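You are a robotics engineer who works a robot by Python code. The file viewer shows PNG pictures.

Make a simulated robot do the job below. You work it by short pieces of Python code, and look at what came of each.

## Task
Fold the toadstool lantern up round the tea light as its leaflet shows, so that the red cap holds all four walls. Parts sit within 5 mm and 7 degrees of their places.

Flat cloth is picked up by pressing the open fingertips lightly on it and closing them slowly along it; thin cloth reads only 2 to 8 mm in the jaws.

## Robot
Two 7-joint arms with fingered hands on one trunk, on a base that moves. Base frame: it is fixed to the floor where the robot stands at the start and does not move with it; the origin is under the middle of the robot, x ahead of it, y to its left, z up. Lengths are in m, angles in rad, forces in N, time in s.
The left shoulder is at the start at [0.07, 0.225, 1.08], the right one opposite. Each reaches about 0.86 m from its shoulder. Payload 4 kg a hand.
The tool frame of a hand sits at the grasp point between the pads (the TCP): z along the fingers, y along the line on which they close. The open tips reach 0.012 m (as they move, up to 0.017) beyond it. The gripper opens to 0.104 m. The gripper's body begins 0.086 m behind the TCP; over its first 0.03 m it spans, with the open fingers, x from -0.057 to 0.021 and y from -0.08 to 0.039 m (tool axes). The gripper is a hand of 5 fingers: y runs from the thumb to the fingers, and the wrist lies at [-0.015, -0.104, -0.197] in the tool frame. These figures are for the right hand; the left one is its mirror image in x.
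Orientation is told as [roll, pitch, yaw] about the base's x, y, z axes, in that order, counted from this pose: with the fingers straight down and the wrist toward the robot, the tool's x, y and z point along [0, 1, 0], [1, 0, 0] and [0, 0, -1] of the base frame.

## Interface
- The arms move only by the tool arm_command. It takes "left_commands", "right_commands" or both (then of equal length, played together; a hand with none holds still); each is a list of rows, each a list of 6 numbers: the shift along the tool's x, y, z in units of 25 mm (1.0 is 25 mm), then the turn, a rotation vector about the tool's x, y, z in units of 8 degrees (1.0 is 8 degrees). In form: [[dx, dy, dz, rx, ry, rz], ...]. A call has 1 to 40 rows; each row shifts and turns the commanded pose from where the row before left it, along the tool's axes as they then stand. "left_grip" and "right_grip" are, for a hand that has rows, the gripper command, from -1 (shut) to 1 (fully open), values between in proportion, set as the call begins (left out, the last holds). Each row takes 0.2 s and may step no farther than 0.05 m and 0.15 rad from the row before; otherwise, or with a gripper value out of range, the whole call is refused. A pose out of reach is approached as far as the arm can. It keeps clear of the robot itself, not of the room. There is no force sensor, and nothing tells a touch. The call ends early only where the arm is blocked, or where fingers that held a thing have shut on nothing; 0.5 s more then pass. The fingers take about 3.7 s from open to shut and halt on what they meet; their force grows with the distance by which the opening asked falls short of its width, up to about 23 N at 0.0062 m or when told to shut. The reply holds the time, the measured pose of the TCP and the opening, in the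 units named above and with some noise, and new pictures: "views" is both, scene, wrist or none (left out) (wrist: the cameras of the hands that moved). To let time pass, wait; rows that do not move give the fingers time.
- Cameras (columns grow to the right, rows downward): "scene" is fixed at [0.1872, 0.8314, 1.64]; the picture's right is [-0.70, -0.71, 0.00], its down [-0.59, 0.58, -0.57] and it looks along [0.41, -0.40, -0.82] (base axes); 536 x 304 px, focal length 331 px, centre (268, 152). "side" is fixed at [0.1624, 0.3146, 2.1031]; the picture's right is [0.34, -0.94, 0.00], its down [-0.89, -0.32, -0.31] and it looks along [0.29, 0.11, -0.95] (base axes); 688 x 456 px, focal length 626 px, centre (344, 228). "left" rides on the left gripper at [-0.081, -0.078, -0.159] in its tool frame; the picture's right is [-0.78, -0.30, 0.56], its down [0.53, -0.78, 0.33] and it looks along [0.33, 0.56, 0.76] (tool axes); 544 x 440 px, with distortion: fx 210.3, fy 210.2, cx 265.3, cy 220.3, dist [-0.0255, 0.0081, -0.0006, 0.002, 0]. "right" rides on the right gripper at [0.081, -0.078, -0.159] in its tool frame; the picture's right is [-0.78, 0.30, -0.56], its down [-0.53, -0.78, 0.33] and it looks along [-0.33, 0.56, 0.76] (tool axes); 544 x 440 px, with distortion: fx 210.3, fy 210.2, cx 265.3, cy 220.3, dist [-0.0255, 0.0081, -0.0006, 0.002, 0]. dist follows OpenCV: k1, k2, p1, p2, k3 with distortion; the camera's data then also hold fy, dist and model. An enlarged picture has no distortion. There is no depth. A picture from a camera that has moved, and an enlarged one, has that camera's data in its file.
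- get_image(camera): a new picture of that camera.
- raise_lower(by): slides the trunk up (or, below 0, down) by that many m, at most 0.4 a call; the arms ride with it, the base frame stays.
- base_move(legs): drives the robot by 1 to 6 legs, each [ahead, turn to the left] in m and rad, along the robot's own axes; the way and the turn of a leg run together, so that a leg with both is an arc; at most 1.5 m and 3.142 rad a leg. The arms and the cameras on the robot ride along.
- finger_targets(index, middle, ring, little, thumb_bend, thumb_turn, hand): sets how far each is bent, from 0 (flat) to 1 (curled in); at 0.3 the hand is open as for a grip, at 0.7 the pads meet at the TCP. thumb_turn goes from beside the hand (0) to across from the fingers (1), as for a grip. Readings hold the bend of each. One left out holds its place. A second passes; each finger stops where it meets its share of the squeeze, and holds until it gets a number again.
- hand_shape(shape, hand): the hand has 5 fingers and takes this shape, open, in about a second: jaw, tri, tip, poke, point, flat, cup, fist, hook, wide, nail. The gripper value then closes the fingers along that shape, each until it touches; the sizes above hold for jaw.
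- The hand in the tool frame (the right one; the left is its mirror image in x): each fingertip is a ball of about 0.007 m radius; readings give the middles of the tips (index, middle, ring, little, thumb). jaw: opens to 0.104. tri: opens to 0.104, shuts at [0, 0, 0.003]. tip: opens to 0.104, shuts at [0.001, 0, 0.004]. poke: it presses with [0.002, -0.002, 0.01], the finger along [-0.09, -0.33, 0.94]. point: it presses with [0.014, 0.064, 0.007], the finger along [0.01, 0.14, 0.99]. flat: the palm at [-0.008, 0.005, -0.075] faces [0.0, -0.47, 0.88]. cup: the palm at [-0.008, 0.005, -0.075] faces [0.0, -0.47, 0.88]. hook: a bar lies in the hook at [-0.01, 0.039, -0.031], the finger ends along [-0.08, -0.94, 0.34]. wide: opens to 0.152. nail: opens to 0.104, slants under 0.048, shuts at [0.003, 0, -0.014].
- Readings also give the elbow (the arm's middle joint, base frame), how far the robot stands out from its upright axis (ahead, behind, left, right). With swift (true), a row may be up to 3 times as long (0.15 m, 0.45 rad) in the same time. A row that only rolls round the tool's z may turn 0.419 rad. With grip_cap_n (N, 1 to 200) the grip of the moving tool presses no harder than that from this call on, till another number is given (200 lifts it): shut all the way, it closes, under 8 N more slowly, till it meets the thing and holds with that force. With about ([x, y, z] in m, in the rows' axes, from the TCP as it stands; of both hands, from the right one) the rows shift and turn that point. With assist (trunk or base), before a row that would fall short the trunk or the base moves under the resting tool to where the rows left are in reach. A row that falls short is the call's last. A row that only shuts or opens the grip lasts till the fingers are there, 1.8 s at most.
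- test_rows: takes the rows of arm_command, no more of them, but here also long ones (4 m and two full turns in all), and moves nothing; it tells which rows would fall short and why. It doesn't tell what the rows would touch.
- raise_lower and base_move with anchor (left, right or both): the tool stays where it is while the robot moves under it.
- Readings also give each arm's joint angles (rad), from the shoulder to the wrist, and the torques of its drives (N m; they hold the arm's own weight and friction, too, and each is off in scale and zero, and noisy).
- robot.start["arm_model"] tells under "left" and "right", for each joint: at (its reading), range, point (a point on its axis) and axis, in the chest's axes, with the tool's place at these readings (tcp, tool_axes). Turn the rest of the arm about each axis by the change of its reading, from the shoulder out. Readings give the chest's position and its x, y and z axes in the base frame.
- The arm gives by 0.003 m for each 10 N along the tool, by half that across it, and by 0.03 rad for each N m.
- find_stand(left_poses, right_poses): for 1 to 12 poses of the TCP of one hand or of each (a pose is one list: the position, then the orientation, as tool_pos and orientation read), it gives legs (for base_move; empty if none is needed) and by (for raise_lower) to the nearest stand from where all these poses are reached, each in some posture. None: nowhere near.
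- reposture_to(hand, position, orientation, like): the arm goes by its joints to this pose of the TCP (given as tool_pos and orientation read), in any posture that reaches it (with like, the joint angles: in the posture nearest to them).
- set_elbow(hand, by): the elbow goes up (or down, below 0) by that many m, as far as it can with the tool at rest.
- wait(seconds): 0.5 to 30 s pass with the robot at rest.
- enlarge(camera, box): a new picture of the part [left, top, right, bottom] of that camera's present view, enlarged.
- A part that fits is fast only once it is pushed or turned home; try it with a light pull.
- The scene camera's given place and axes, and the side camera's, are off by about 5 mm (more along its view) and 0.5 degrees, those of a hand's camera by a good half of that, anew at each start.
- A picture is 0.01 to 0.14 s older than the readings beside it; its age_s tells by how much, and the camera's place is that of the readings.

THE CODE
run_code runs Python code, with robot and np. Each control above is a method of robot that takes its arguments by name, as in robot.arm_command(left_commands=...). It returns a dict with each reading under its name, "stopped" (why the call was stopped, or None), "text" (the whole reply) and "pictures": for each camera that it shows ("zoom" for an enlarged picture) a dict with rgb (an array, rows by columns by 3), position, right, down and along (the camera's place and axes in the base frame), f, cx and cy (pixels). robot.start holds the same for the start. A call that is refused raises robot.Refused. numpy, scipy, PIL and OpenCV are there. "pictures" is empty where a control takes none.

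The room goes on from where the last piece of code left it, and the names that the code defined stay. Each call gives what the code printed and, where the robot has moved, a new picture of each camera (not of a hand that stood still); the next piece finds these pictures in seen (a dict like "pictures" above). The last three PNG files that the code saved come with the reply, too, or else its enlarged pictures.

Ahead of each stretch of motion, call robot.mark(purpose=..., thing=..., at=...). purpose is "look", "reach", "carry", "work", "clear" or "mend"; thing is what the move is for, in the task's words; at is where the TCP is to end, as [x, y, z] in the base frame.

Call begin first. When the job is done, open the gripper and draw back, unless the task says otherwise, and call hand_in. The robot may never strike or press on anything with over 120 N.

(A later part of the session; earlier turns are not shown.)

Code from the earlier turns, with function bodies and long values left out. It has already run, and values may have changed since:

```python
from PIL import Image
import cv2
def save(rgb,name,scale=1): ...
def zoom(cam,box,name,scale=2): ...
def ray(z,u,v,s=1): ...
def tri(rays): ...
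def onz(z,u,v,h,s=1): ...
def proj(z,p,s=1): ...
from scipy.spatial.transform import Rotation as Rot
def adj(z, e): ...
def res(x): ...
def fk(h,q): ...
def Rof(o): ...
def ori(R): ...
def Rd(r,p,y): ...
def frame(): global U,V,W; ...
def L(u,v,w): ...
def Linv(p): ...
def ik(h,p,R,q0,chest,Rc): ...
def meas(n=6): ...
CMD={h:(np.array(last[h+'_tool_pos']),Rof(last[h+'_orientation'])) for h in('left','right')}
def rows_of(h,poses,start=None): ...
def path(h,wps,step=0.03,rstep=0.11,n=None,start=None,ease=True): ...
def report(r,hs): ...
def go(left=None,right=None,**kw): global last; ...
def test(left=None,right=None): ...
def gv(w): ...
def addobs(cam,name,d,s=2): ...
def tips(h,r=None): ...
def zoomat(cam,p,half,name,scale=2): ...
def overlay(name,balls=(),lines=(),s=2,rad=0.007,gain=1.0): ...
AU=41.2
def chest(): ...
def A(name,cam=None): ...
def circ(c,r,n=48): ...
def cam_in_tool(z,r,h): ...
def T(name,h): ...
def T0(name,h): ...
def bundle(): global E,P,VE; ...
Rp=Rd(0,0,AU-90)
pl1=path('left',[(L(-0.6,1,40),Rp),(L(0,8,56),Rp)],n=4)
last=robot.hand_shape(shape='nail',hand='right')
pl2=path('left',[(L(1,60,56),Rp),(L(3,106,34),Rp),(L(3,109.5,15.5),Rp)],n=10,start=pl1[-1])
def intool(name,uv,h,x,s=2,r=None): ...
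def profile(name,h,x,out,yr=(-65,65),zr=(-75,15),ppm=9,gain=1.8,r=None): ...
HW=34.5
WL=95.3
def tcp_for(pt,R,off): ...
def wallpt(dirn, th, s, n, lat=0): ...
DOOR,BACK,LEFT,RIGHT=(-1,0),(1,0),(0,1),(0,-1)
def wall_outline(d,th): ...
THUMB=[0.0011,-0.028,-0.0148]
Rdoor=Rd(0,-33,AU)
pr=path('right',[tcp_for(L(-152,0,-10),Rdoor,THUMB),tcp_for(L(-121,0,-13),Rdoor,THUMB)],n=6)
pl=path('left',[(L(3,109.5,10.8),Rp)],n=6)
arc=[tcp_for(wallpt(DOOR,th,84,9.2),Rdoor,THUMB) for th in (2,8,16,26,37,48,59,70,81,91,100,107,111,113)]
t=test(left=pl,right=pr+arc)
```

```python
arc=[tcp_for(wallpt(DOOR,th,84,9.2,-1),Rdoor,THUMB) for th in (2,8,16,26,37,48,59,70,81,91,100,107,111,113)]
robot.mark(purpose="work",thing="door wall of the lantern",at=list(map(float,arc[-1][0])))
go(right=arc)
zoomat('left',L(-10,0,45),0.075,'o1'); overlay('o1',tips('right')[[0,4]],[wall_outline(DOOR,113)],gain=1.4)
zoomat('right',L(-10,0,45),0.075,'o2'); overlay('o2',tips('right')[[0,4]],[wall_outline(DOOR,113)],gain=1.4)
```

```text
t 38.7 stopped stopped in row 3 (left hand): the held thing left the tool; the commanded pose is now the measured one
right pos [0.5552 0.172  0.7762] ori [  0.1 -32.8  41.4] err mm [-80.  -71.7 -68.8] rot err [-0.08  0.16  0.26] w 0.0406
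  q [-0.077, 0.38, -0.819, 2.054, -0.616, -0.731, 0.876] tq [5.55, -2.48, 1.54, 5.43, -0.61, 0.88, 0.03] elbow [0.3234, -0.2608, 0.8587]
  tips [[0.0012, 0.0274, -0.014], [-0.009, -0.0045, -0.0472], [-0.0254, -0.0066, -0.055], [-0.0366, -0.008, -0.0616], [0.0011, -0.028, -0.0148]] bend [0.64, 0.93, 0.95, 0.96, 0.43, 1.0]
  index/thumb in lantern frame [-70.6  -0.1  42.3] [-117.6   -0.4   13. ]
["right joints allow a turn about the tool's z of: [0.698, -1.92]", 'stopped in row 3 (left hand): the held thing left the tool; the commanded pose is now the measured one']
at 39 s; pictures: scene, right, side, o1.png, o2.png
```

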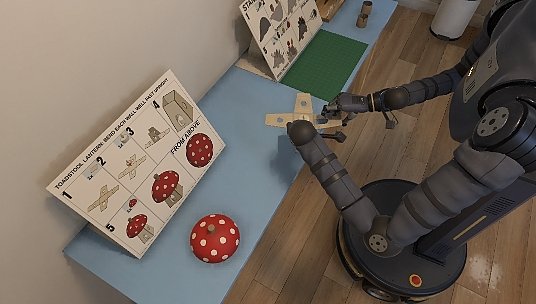

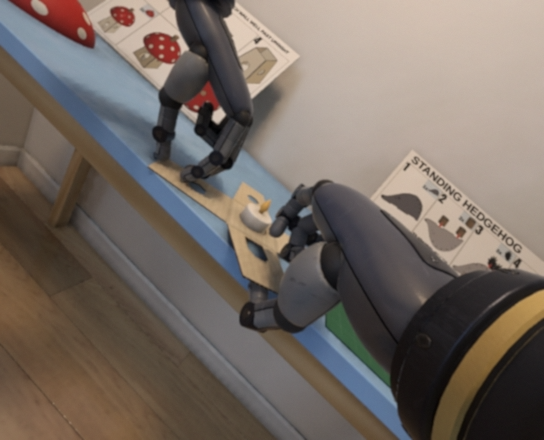

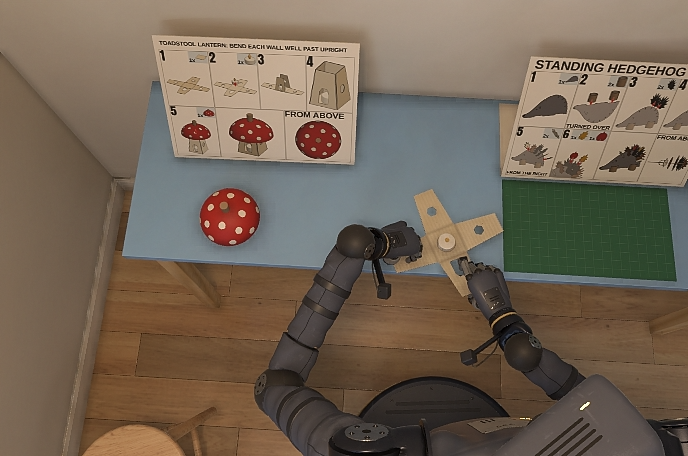

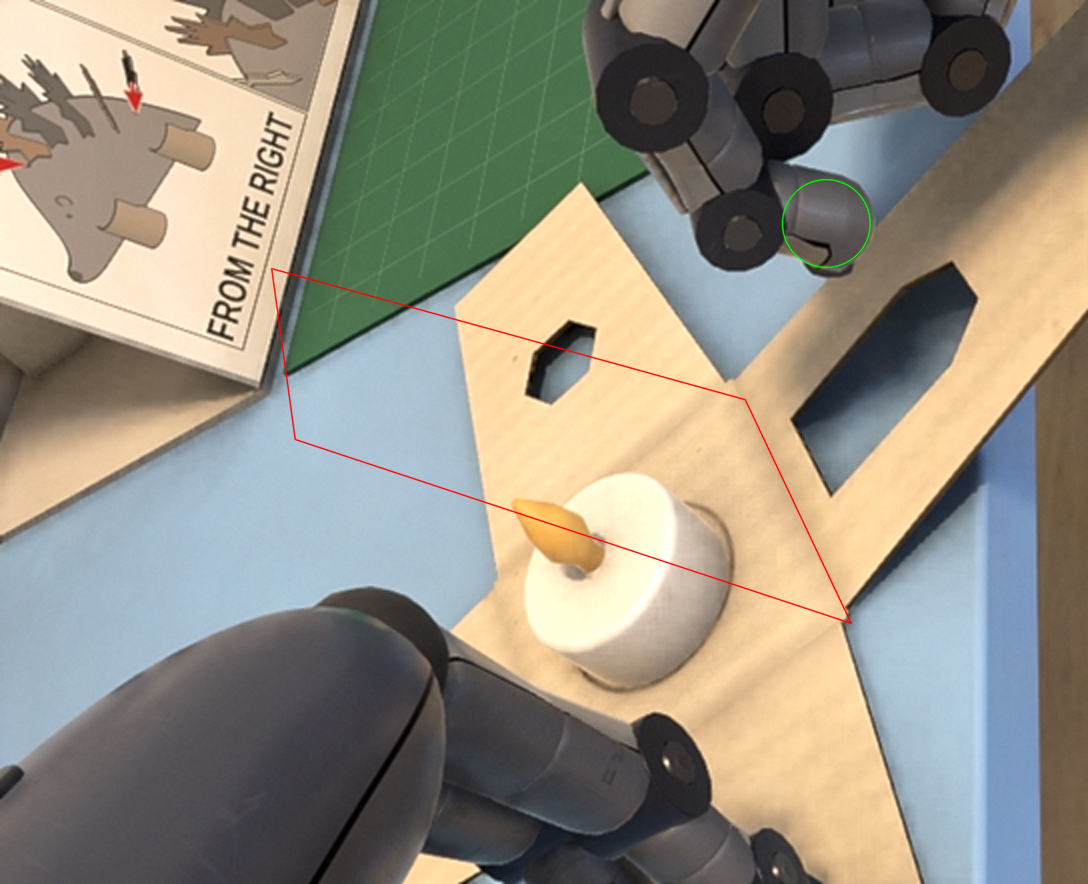

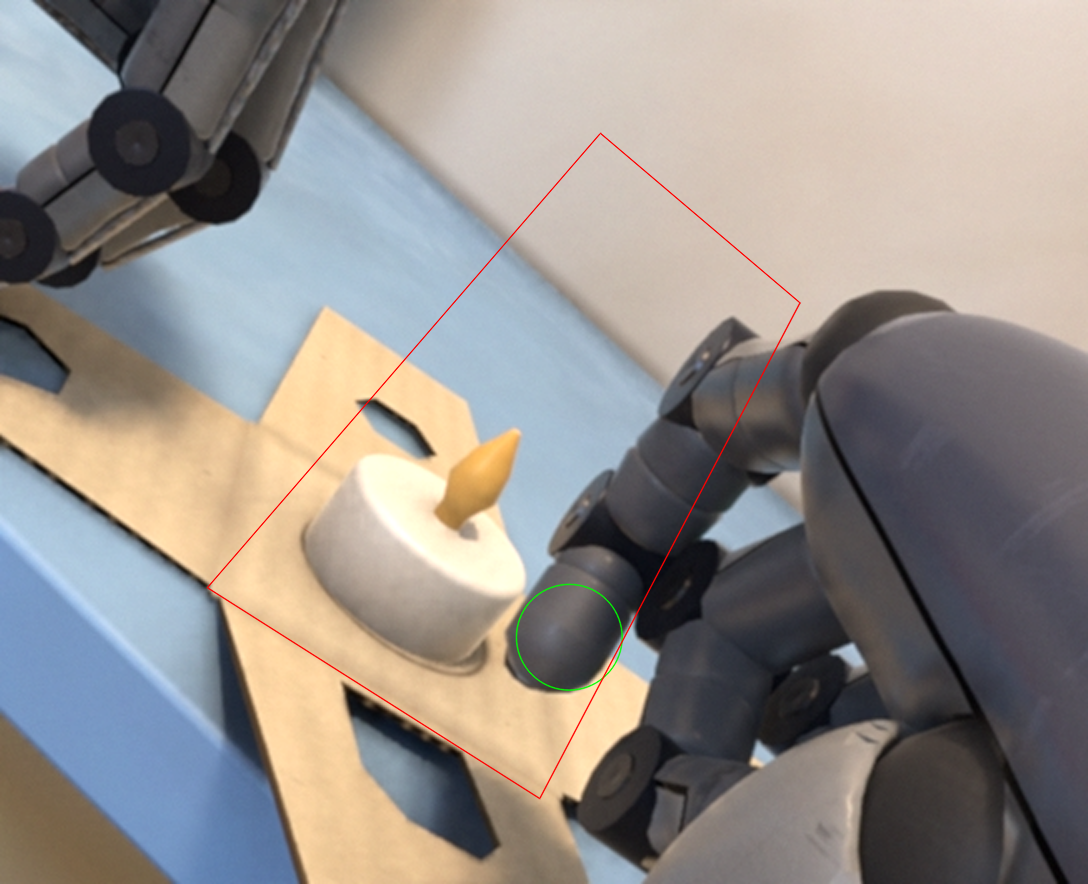

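```python
report(last,['left'])
CMD['right']=(np.array(last['right_tool_pos']),Rof(last['right_orientation']))
zoomat('side',L(0,0,0),0.135,'s1'); zoomat('scene',L(0,0,0),0.135,'s2')
for n in('s1','s2'): overlay(n,lines=[wall_outline(d,0) for d in (BACK,LEFT,RIGHT)])
zoomat('left',L(-60,0,10),0.09,'o3'); overlay('o3',lines=[wall_outline(DOOR,15),wall_outline(RIGHT,0),wall_outline(LEFT,0)],gain=1.3)
```

```text
t 38.7 stopped stopped in row 3 (left hand): the held thing left the tool; the commanded pose is now the measured one
left pos [0.5488 0.3143 0.7744] ori [ -0.1  -0.2 -49. ] err mm [-0.3  0.2  3.1] rot err [-0.17 -0.07 -0.19] w 0.0148
  q [0.372, 0.496, -0.497, 1.768, 1.023, -1.326, -0.668] tq [11.02, 3.16, 3.24, 6.06, 0.19, 0.33, -0.05] elbow [0.1917, 0.4449, 0.9046]
  tips [[-0.0085, 0.0153, 0.0046], [0.0091, 0.0138, 0.0036], [0.0255, -0.0072, -0.0554], [0.0368, -0.0077, -0.0627], [-0.0001, -0.0175, 0.0021]] bend [0.64, 0.65, 0.95, 0.96, 0.64, 1.0]
  index/thumb in lantern frame [-5.6 94.6  9.4] [  2.9 127.4  11.7]
["right joints allow a turn about the tool's z of: [0.698, -1.92]", 'stopped in row 3 (left hand): the held thing left the tool; the commanded pose is now the measured one']
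at 39 s; pictures: s1.png, s2.png, o3.png
```

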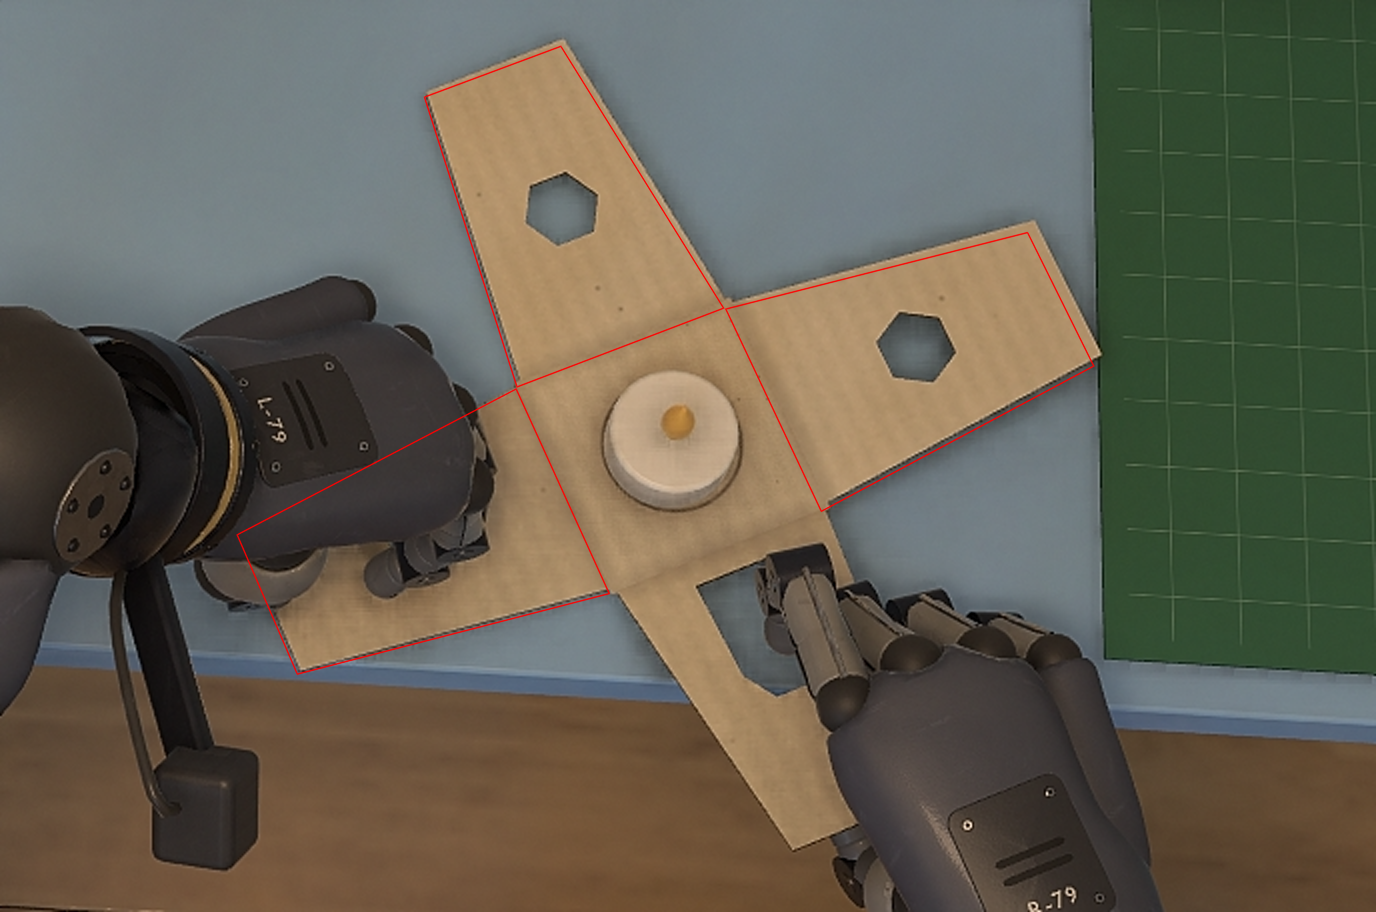

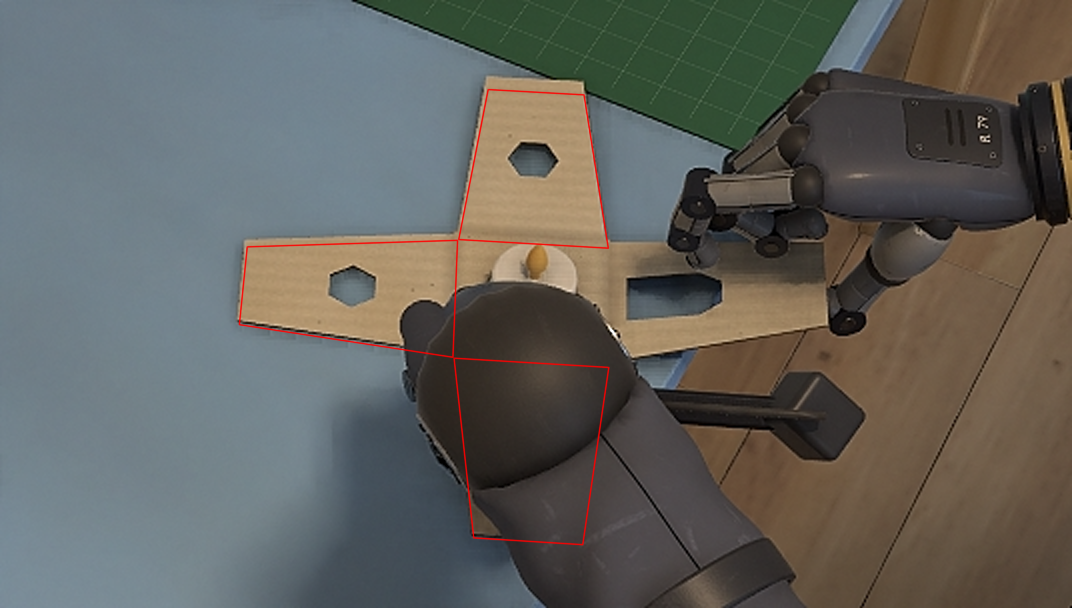

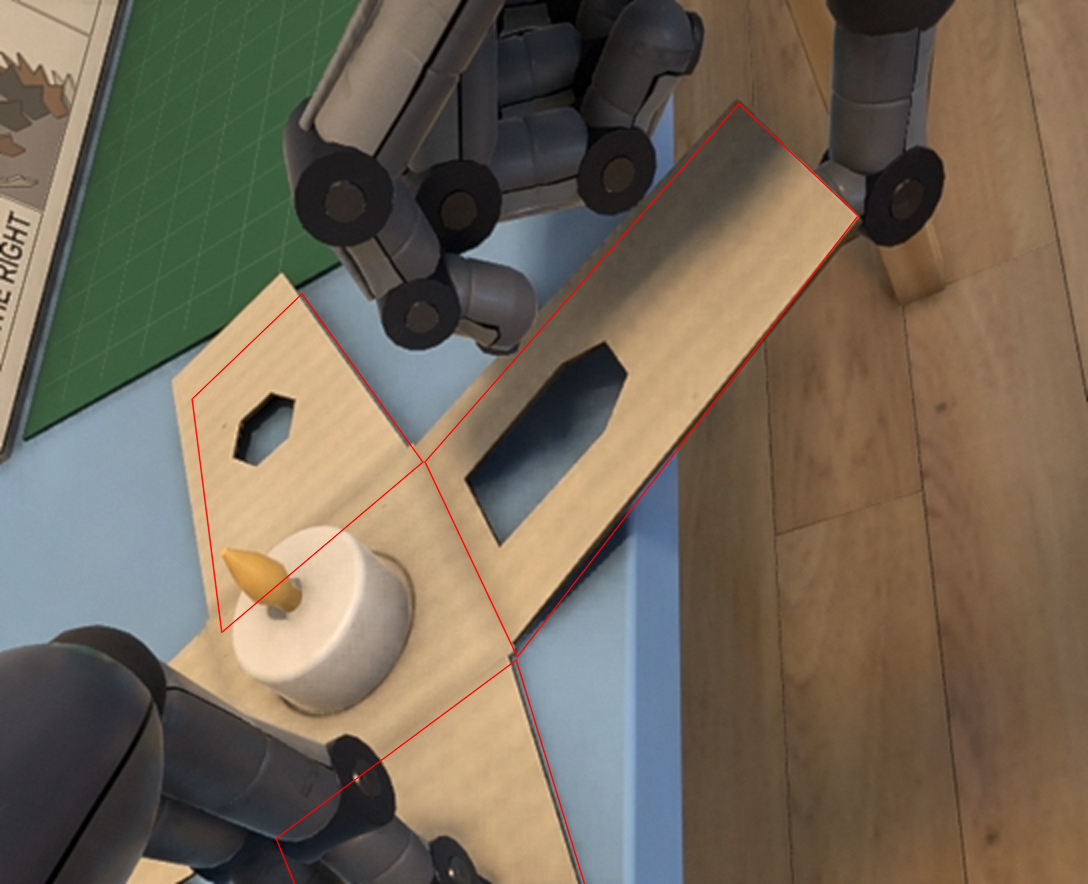

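```python
def fkw(h,q,ch=None):
    c,Rc=CH; p,R,_=fk(h,q); return Rc@p+c,Rc@R
CH=(np.array([0.1458,0.0278,1.1765]),Rot.from_euler('z',0.3712).as_matrix())
print(last['chest position'],last['trunk travel left (down, up)'])
for q in ([0.374,0.496,-0.496,1.775,1.023,-1.332,-0.665],[0.37,0.497,-0.497,1.768,1.021,-1.325,-0.672],last['left_joint angles']): print(Linv(fkw('left',q)[0]))
CMD['left']=(L(3,109.5,12.6),Rp)
pl=[(L(3,109.5,10.2),Rp),(L(3,109.5,8.2),Rp)]
arc=[tcp_for(wallpt(DOOR,th,84,9.2,-1),Rdoor,THUMB) for th in (16,19,26,36,47,57,64)]
go(left=pl,right=arc)
zoomat('side',L(0,0,0),0.135,'s1'); overlay('s1',lines=[wall_outline(d,0) for d in (BACK,LEFT,RIGHT)])
zoomat('left',L(-30,0,35),0.08,'o3'); overlay('o3',lines=[wall_outline(DOOR,64),wall_outline(RIGHT,0),wall_outline(LEFT,0)],gain=1.3)
```

```text
[0.1459, 0.0266, 1.1717] [-0.667, 0.273]
[  2.1763 109.6468  20.7367]
[  2.8716 110.9523  17.0297]
[  2.7778 110.0889  18.0544]
t 41.4 stopped None
left pos [0.5492 0.3145 0.773 ] ori [  0.1   0.  -48.8] err mm [0.1 0.4 4.3] rot err [ 0.04 -0.04 -0.02] w 0.0148
  q [0.375, 0.494, -0.499, 1.763, 1.019, -1.326, -0.67] tq [8.18, 3.18, 1.38, 4.41, -0.43, 0.46, -0.25] elbow [0.1928, 0.445, 0.9056]
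  tips [[-0.009, 0.0129, 0.0041], [0.0091, 0.0138, 0.0036], [0.0255, -0.0072, -0.0554], [0.0368, -0.0077, -0.0627], [-0.0002, -0.0136, 0.0013]] bend [0.66, 0.65, 0.95, 0.96, 0.64, 1.0]
  index/thumb in lantern frame [-5.7 96.9  8.4] [  3.1 123.4  11.2]
right pos [0.5817 0.1997 0.8349] ori [  0.1 -32.8  41.4] err mm [-1.2  1.7 -0.7] rot err [-0.08  0.16  0.26] w 0.0406
  q [0.091, 0.328, -0.827, 2.114, -0.422, -0.908, 0.733] tq [8.09, -3.12, 2.27, 5.11, -0.58, 0.94, 0.02] elbow [0.3652, -0.2262, 0.8557]
  tips [[0.0012, 0.0274, -0.014], [-0.009, -0.0045, -0.0472], [-0.0254, -0.0066, -0.055], [-0.0366, -0.008, -0.0616], [0.0011, -0.028, -0.0148]] bend [0.64, 0.93, 0.95, 0.96, 0.43, 1.0]
  index/thumb in lantern frame [-32.4   3.2 101. ] [-79.4   3.   71.7]
["left joints allow a turn about the tool's z of: [2.793, -1.92]", "right joints allow a turn about the tool's z of: [0.698, -4.712]"]
at 41 s; pictures: scene, right, side, s1.png, o3.png
```

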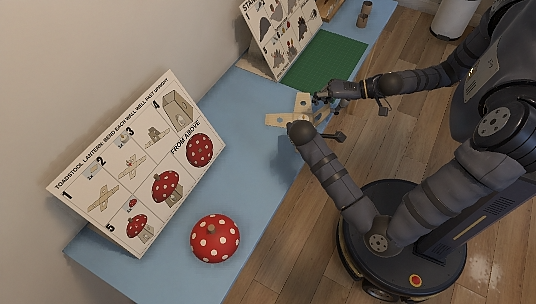

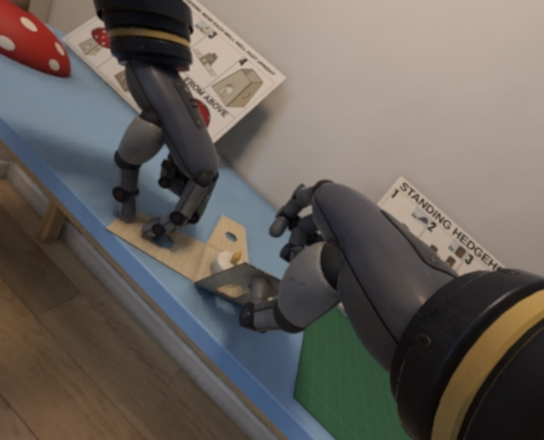

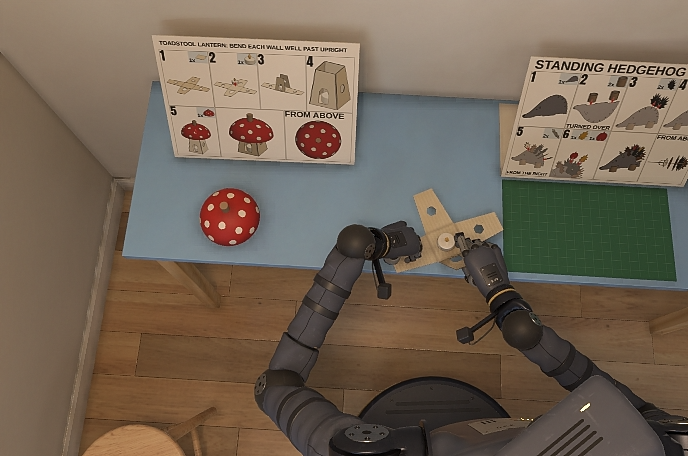

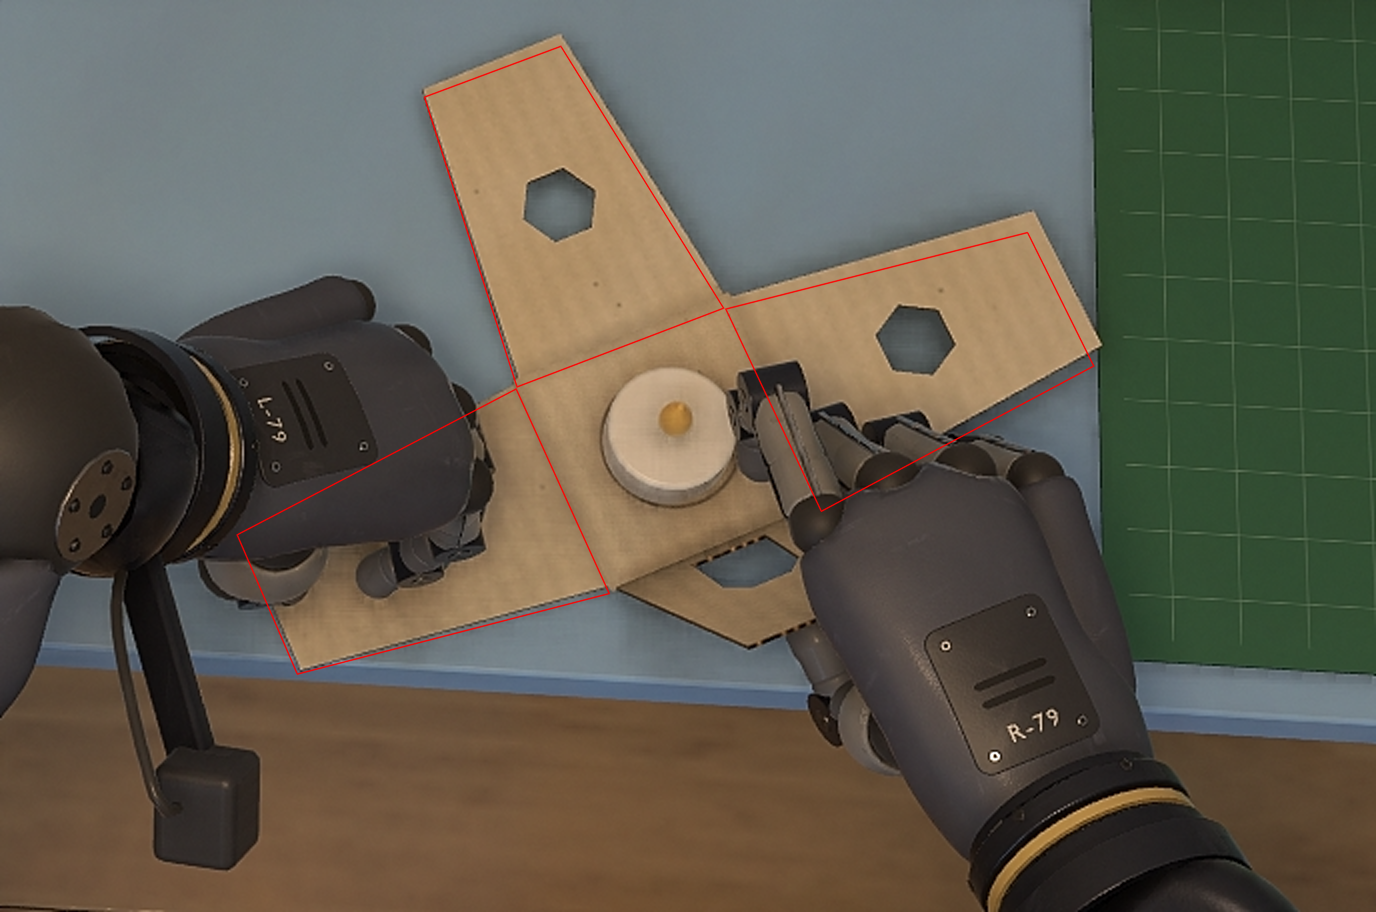

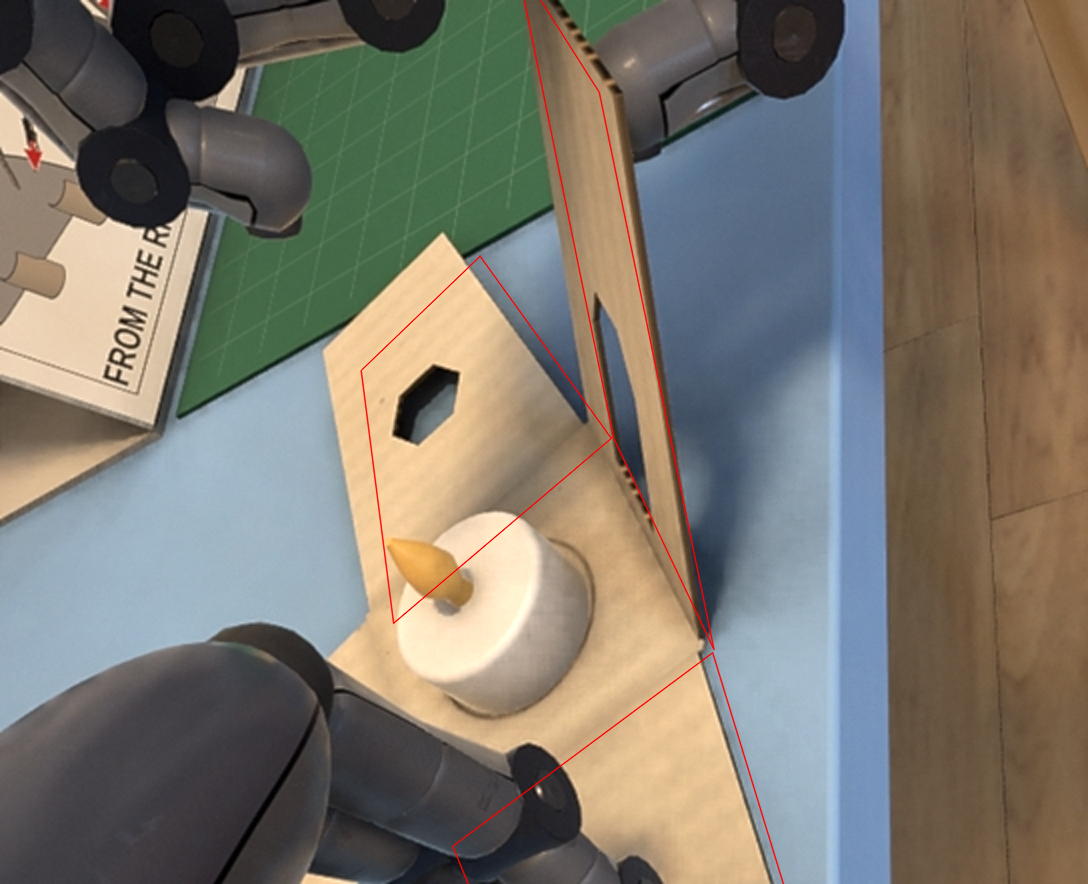

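```python
arc=[tcp_for(wallpt(DOOR,th,s,9.2,-1)+U*0.001,Rdoor,THUMB) for th,s in ((69,82),(78,79.5),(88,77.3),(97,75.8),(105,74.5),(110,73.8),(113,73.3))]
go(right=arc)
zoomat('side',L(0,0,0),0.135,'s1'); overlay('s1',lines=[wall_outline(d,0) for d in (BACK,LEFT,RIGHT)])
zoomat('left',L(-10,0,50),0.08,'o3'); overlay('o3',lines=[wall_outline(DOOR,113),wall_outline(RIGHT,0),wall_outline(LEFT,0)],gain=1.3)
zoomat('right',L(-10,0,45),0.075,'o2'); overlay('o2',tips('right')[[0,4]],[wall_outline(DOOR,113)],gain=1.4)
```

```text
t 43.2 stopped None
right pos [0.6322 0.2408 0.8361] ori [  0.2 -32.8  41.4] err mm [-0.6 -0.8  0.9] rot err [-0.    0.22  0.32] w 0.0406
  q [0.255, 0.246, -0.82, 1.92, -0.333, -0.874, 0.717] tq [10.89, -3.98, 2.66, 5.13, -0.65, 0.89, 0.04] elbow [0.4056, -0.18, 0.8627]
  tips [[0.0012, 0.0274, -0.014], [-0.009, -0.0045, -0.0472], [-0.0254, -0.0066, -0.055], [-0.0366, -0.008, -0.0616], [0.0011, -0.028, -0.0148]] bend [0.64, 0.93, 0.95, 0.96, 0.43, 1.0]
  index/thumb in lantern frame [ 32.7   0.9 102.2] [-14.3   0.6  72.9]
["right joints allow a turn about the tool's z of: [0.524, -1.396]"]
at 43 s; pictures: scene, right, left, side, s1.png, o3.png, o2.png
```

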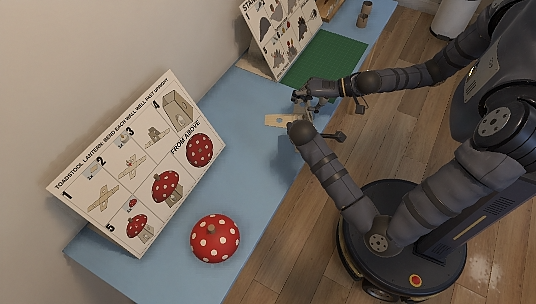

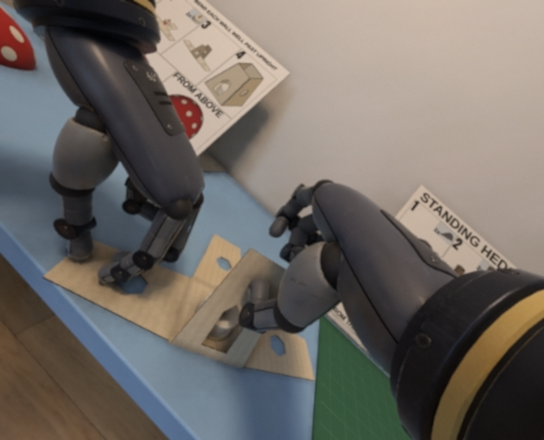

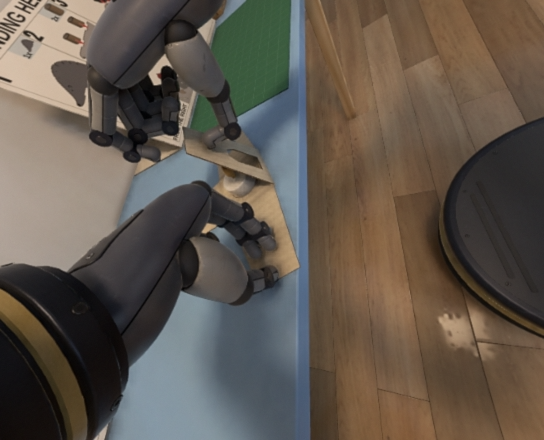

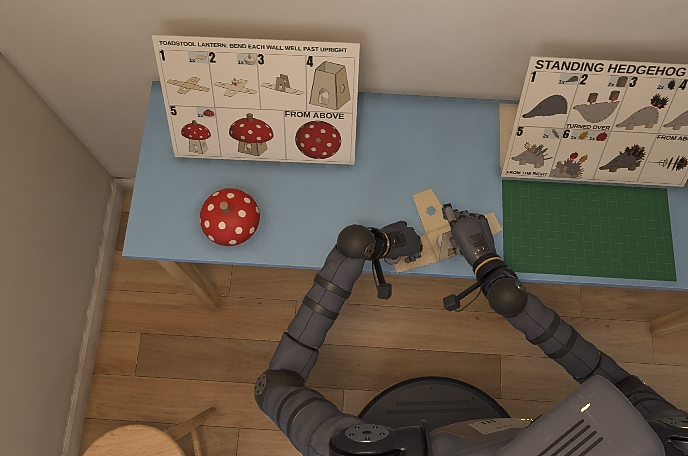

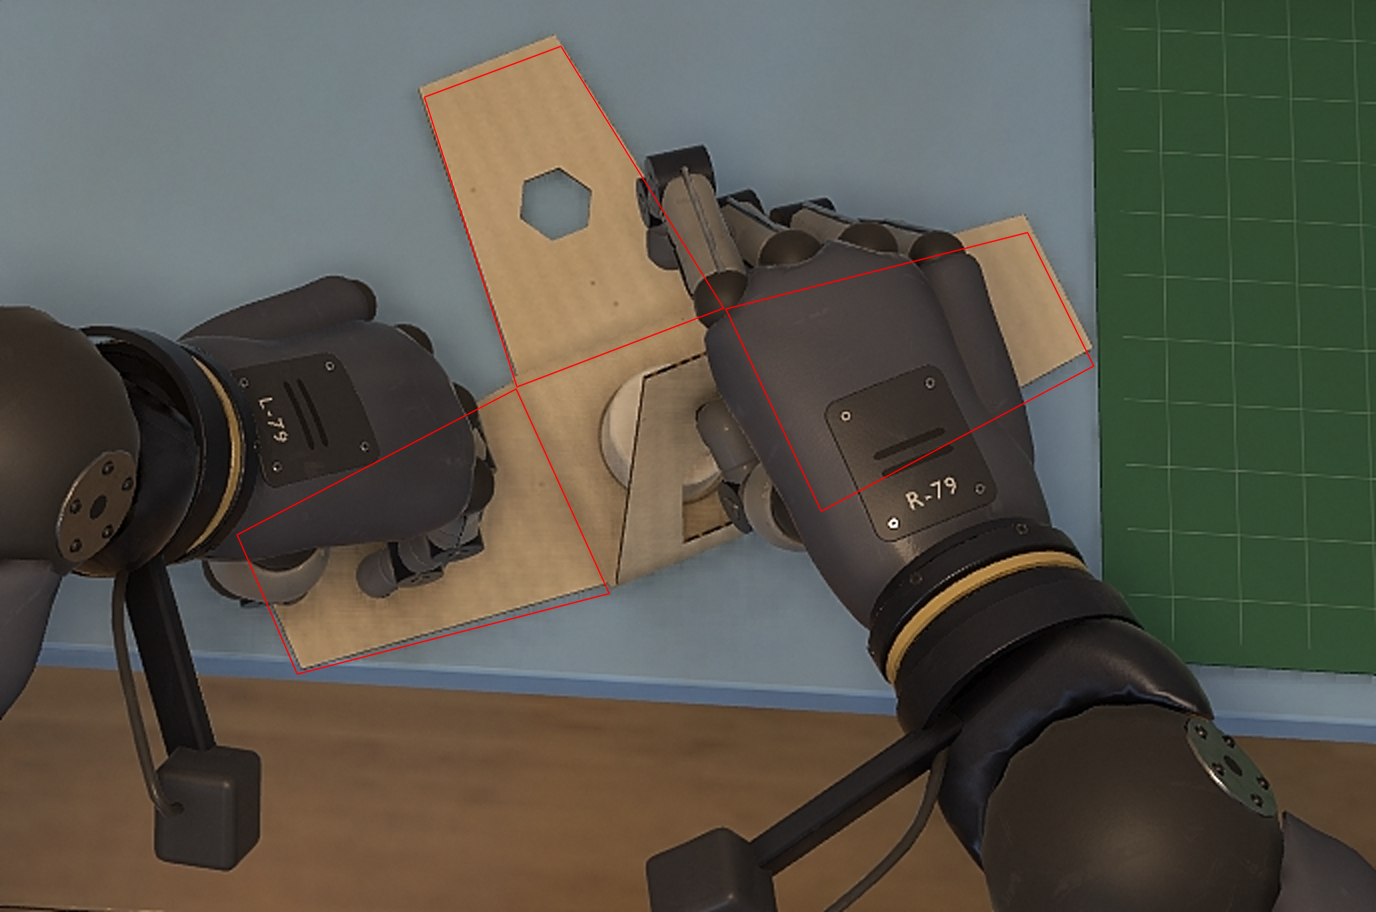

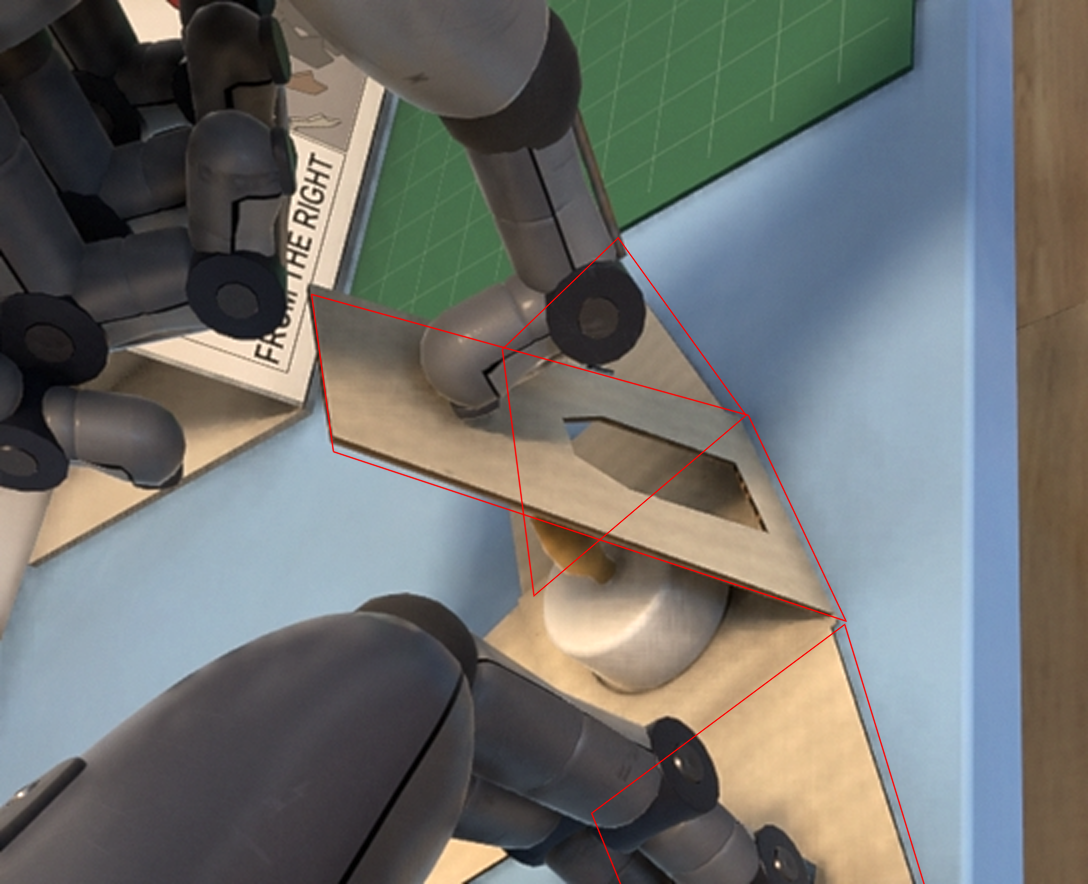

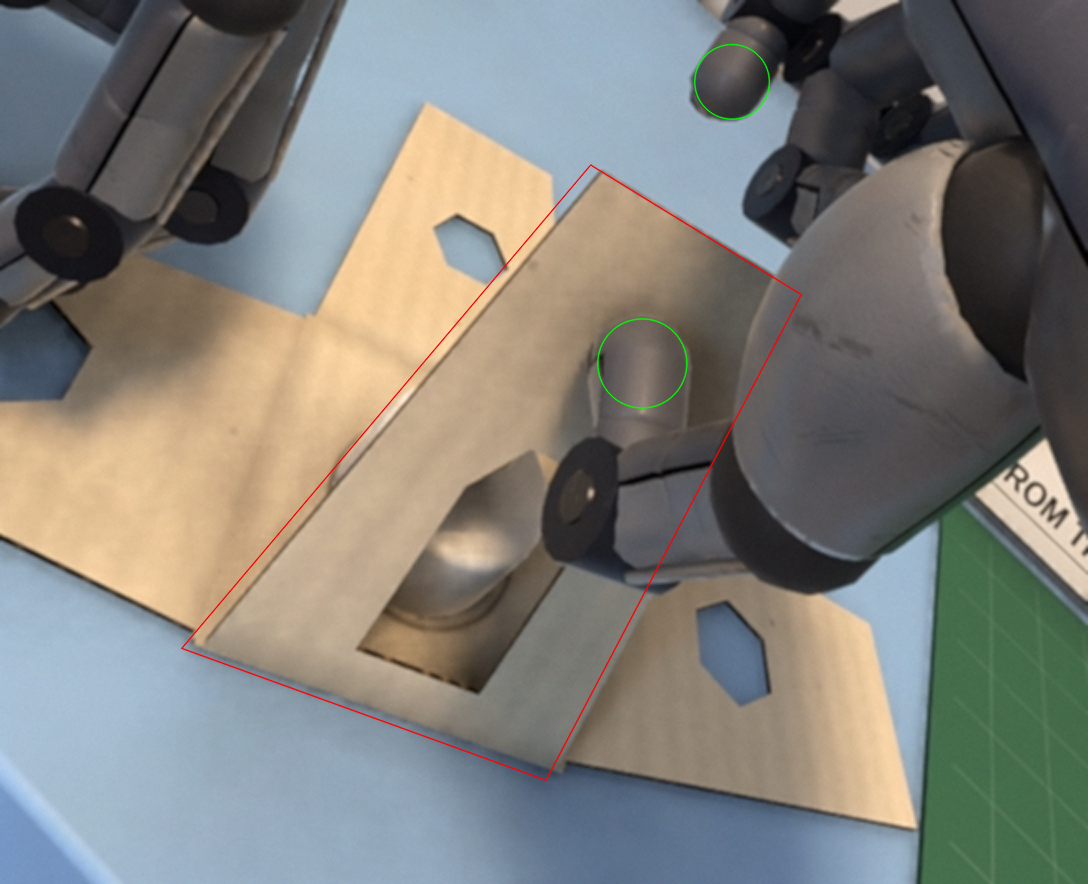

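```python
pt=tri([ray(A('o3'),332,440,2),ray(A('o2'),599,172,2),ray(A('s1'),644,376,2)]); print(Linv(pt[0]),pt[1])
def fitnet(name,pts,s=2,h=0.762):
    # pts: {(u,v) in net frame: pixel}
    X=np.array(list(pts.keys()),float)/1000; Y=np.array([onz(A(name),*uv,h,s)[:2] for uv in pts.values()])
    Xc=X-X.mean(0); Yc=Y-Y.mean(0); a=np.arctan2((Xc[:,0]*Yc[:,1]-Xc[:,1]*Yc[:,0]).sum(),(Xc*Yc).sum())
    Rm=np.array([[np.cos(a),-np.sin(a)],[np.sin(a),np.cos(a)]]); c=Y.mean(0)-Rm@X.mean(0)
    print('centre',c,'angle',np.degrees(a),'res',((Y-X@Rm.T-c)*1000).round(1).tolist()); return c,np.degrees(a)
fitnet('s1',{(130,22.8):(420,88),(130,-22.8):(556,36),(22.8,-130):(1025,214),(-22.8,-130):(1091,348),(-22.8,130):(302,668)})
arc=[tcp_for(wallpt(DOOR,th,s,9.2,-1)+U*0.002,Rdoor,THUMB) for th,s in ((107,74.3),(98,75.8),(88,78),(79,81),(74,84))]
robot.mark(purpose="clear",thing="door wall of the lantern",at=list(map(float,arc[-1][0])))
go(right=arc)
zoomat('side',L(0,0,0),0.135,'s1'); overlay('s1',lines=[wall_outline(d,0) for d in (BACK,LEFT,RIGHT)])
zoomat('left',L(-20,0,50),0.08,'o3'); overlay('o3',lines=[wall_outline(DOOR,90)],gain=1.3)
zoomat('right',L(-20,0,45),0.075,'o2'); overlay('o2',tips('right')[[0,4]],[wall_outline(DOOR,90)],gain=1.4)
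```

```text
[ 2.6625 20.8528 88.5257] [0.5, 0.3, 0.5]
centre [0.6223 0.2304] angle 42.08298528628175 res [[0.1, -0.1], [-0.1, -0.3], [0.3, 0.1], [-0.4, 0.5], [-0.0, -0.2]]
t 44.6 stopped None
right pos [0.5922 0.206  0.8425] ori [  0.1 -32.8  41.5] err mm [-2.1 -1.9  0.2] rot err [-0.08  0.16  0.31] w 0.0406
  q [0.136, 0.314, -0.82, 2.094, -0.38, -0.923, 0.714] tq [8.62, -3.46, 2.35, 4.8, -0.57, 0.9, 0.01] elbow [0.3756, -0.2193, 0.8576]
  tips [[0.0012, 0.0274, -0.014], [-0.009, -0.0045, -0.0472], [-0.0254, -0.0066, -0.055], [-0.0366, -0.008, -0.0616], [0.0011, -0.028, -0.0148]] bend [0.64, 0.93, 0.95, 0.96, 0.43, 1.0]
  index/thumb in lantern frame [-20.3   1.1 108.6] [-67.3   0.8  79.3]
["right joints allow a turn about the tool's z of: [0.698, -4.887]"]
at 45 s; pictures: scene, right, left, side, s1.png, o3.png, o2.png
```

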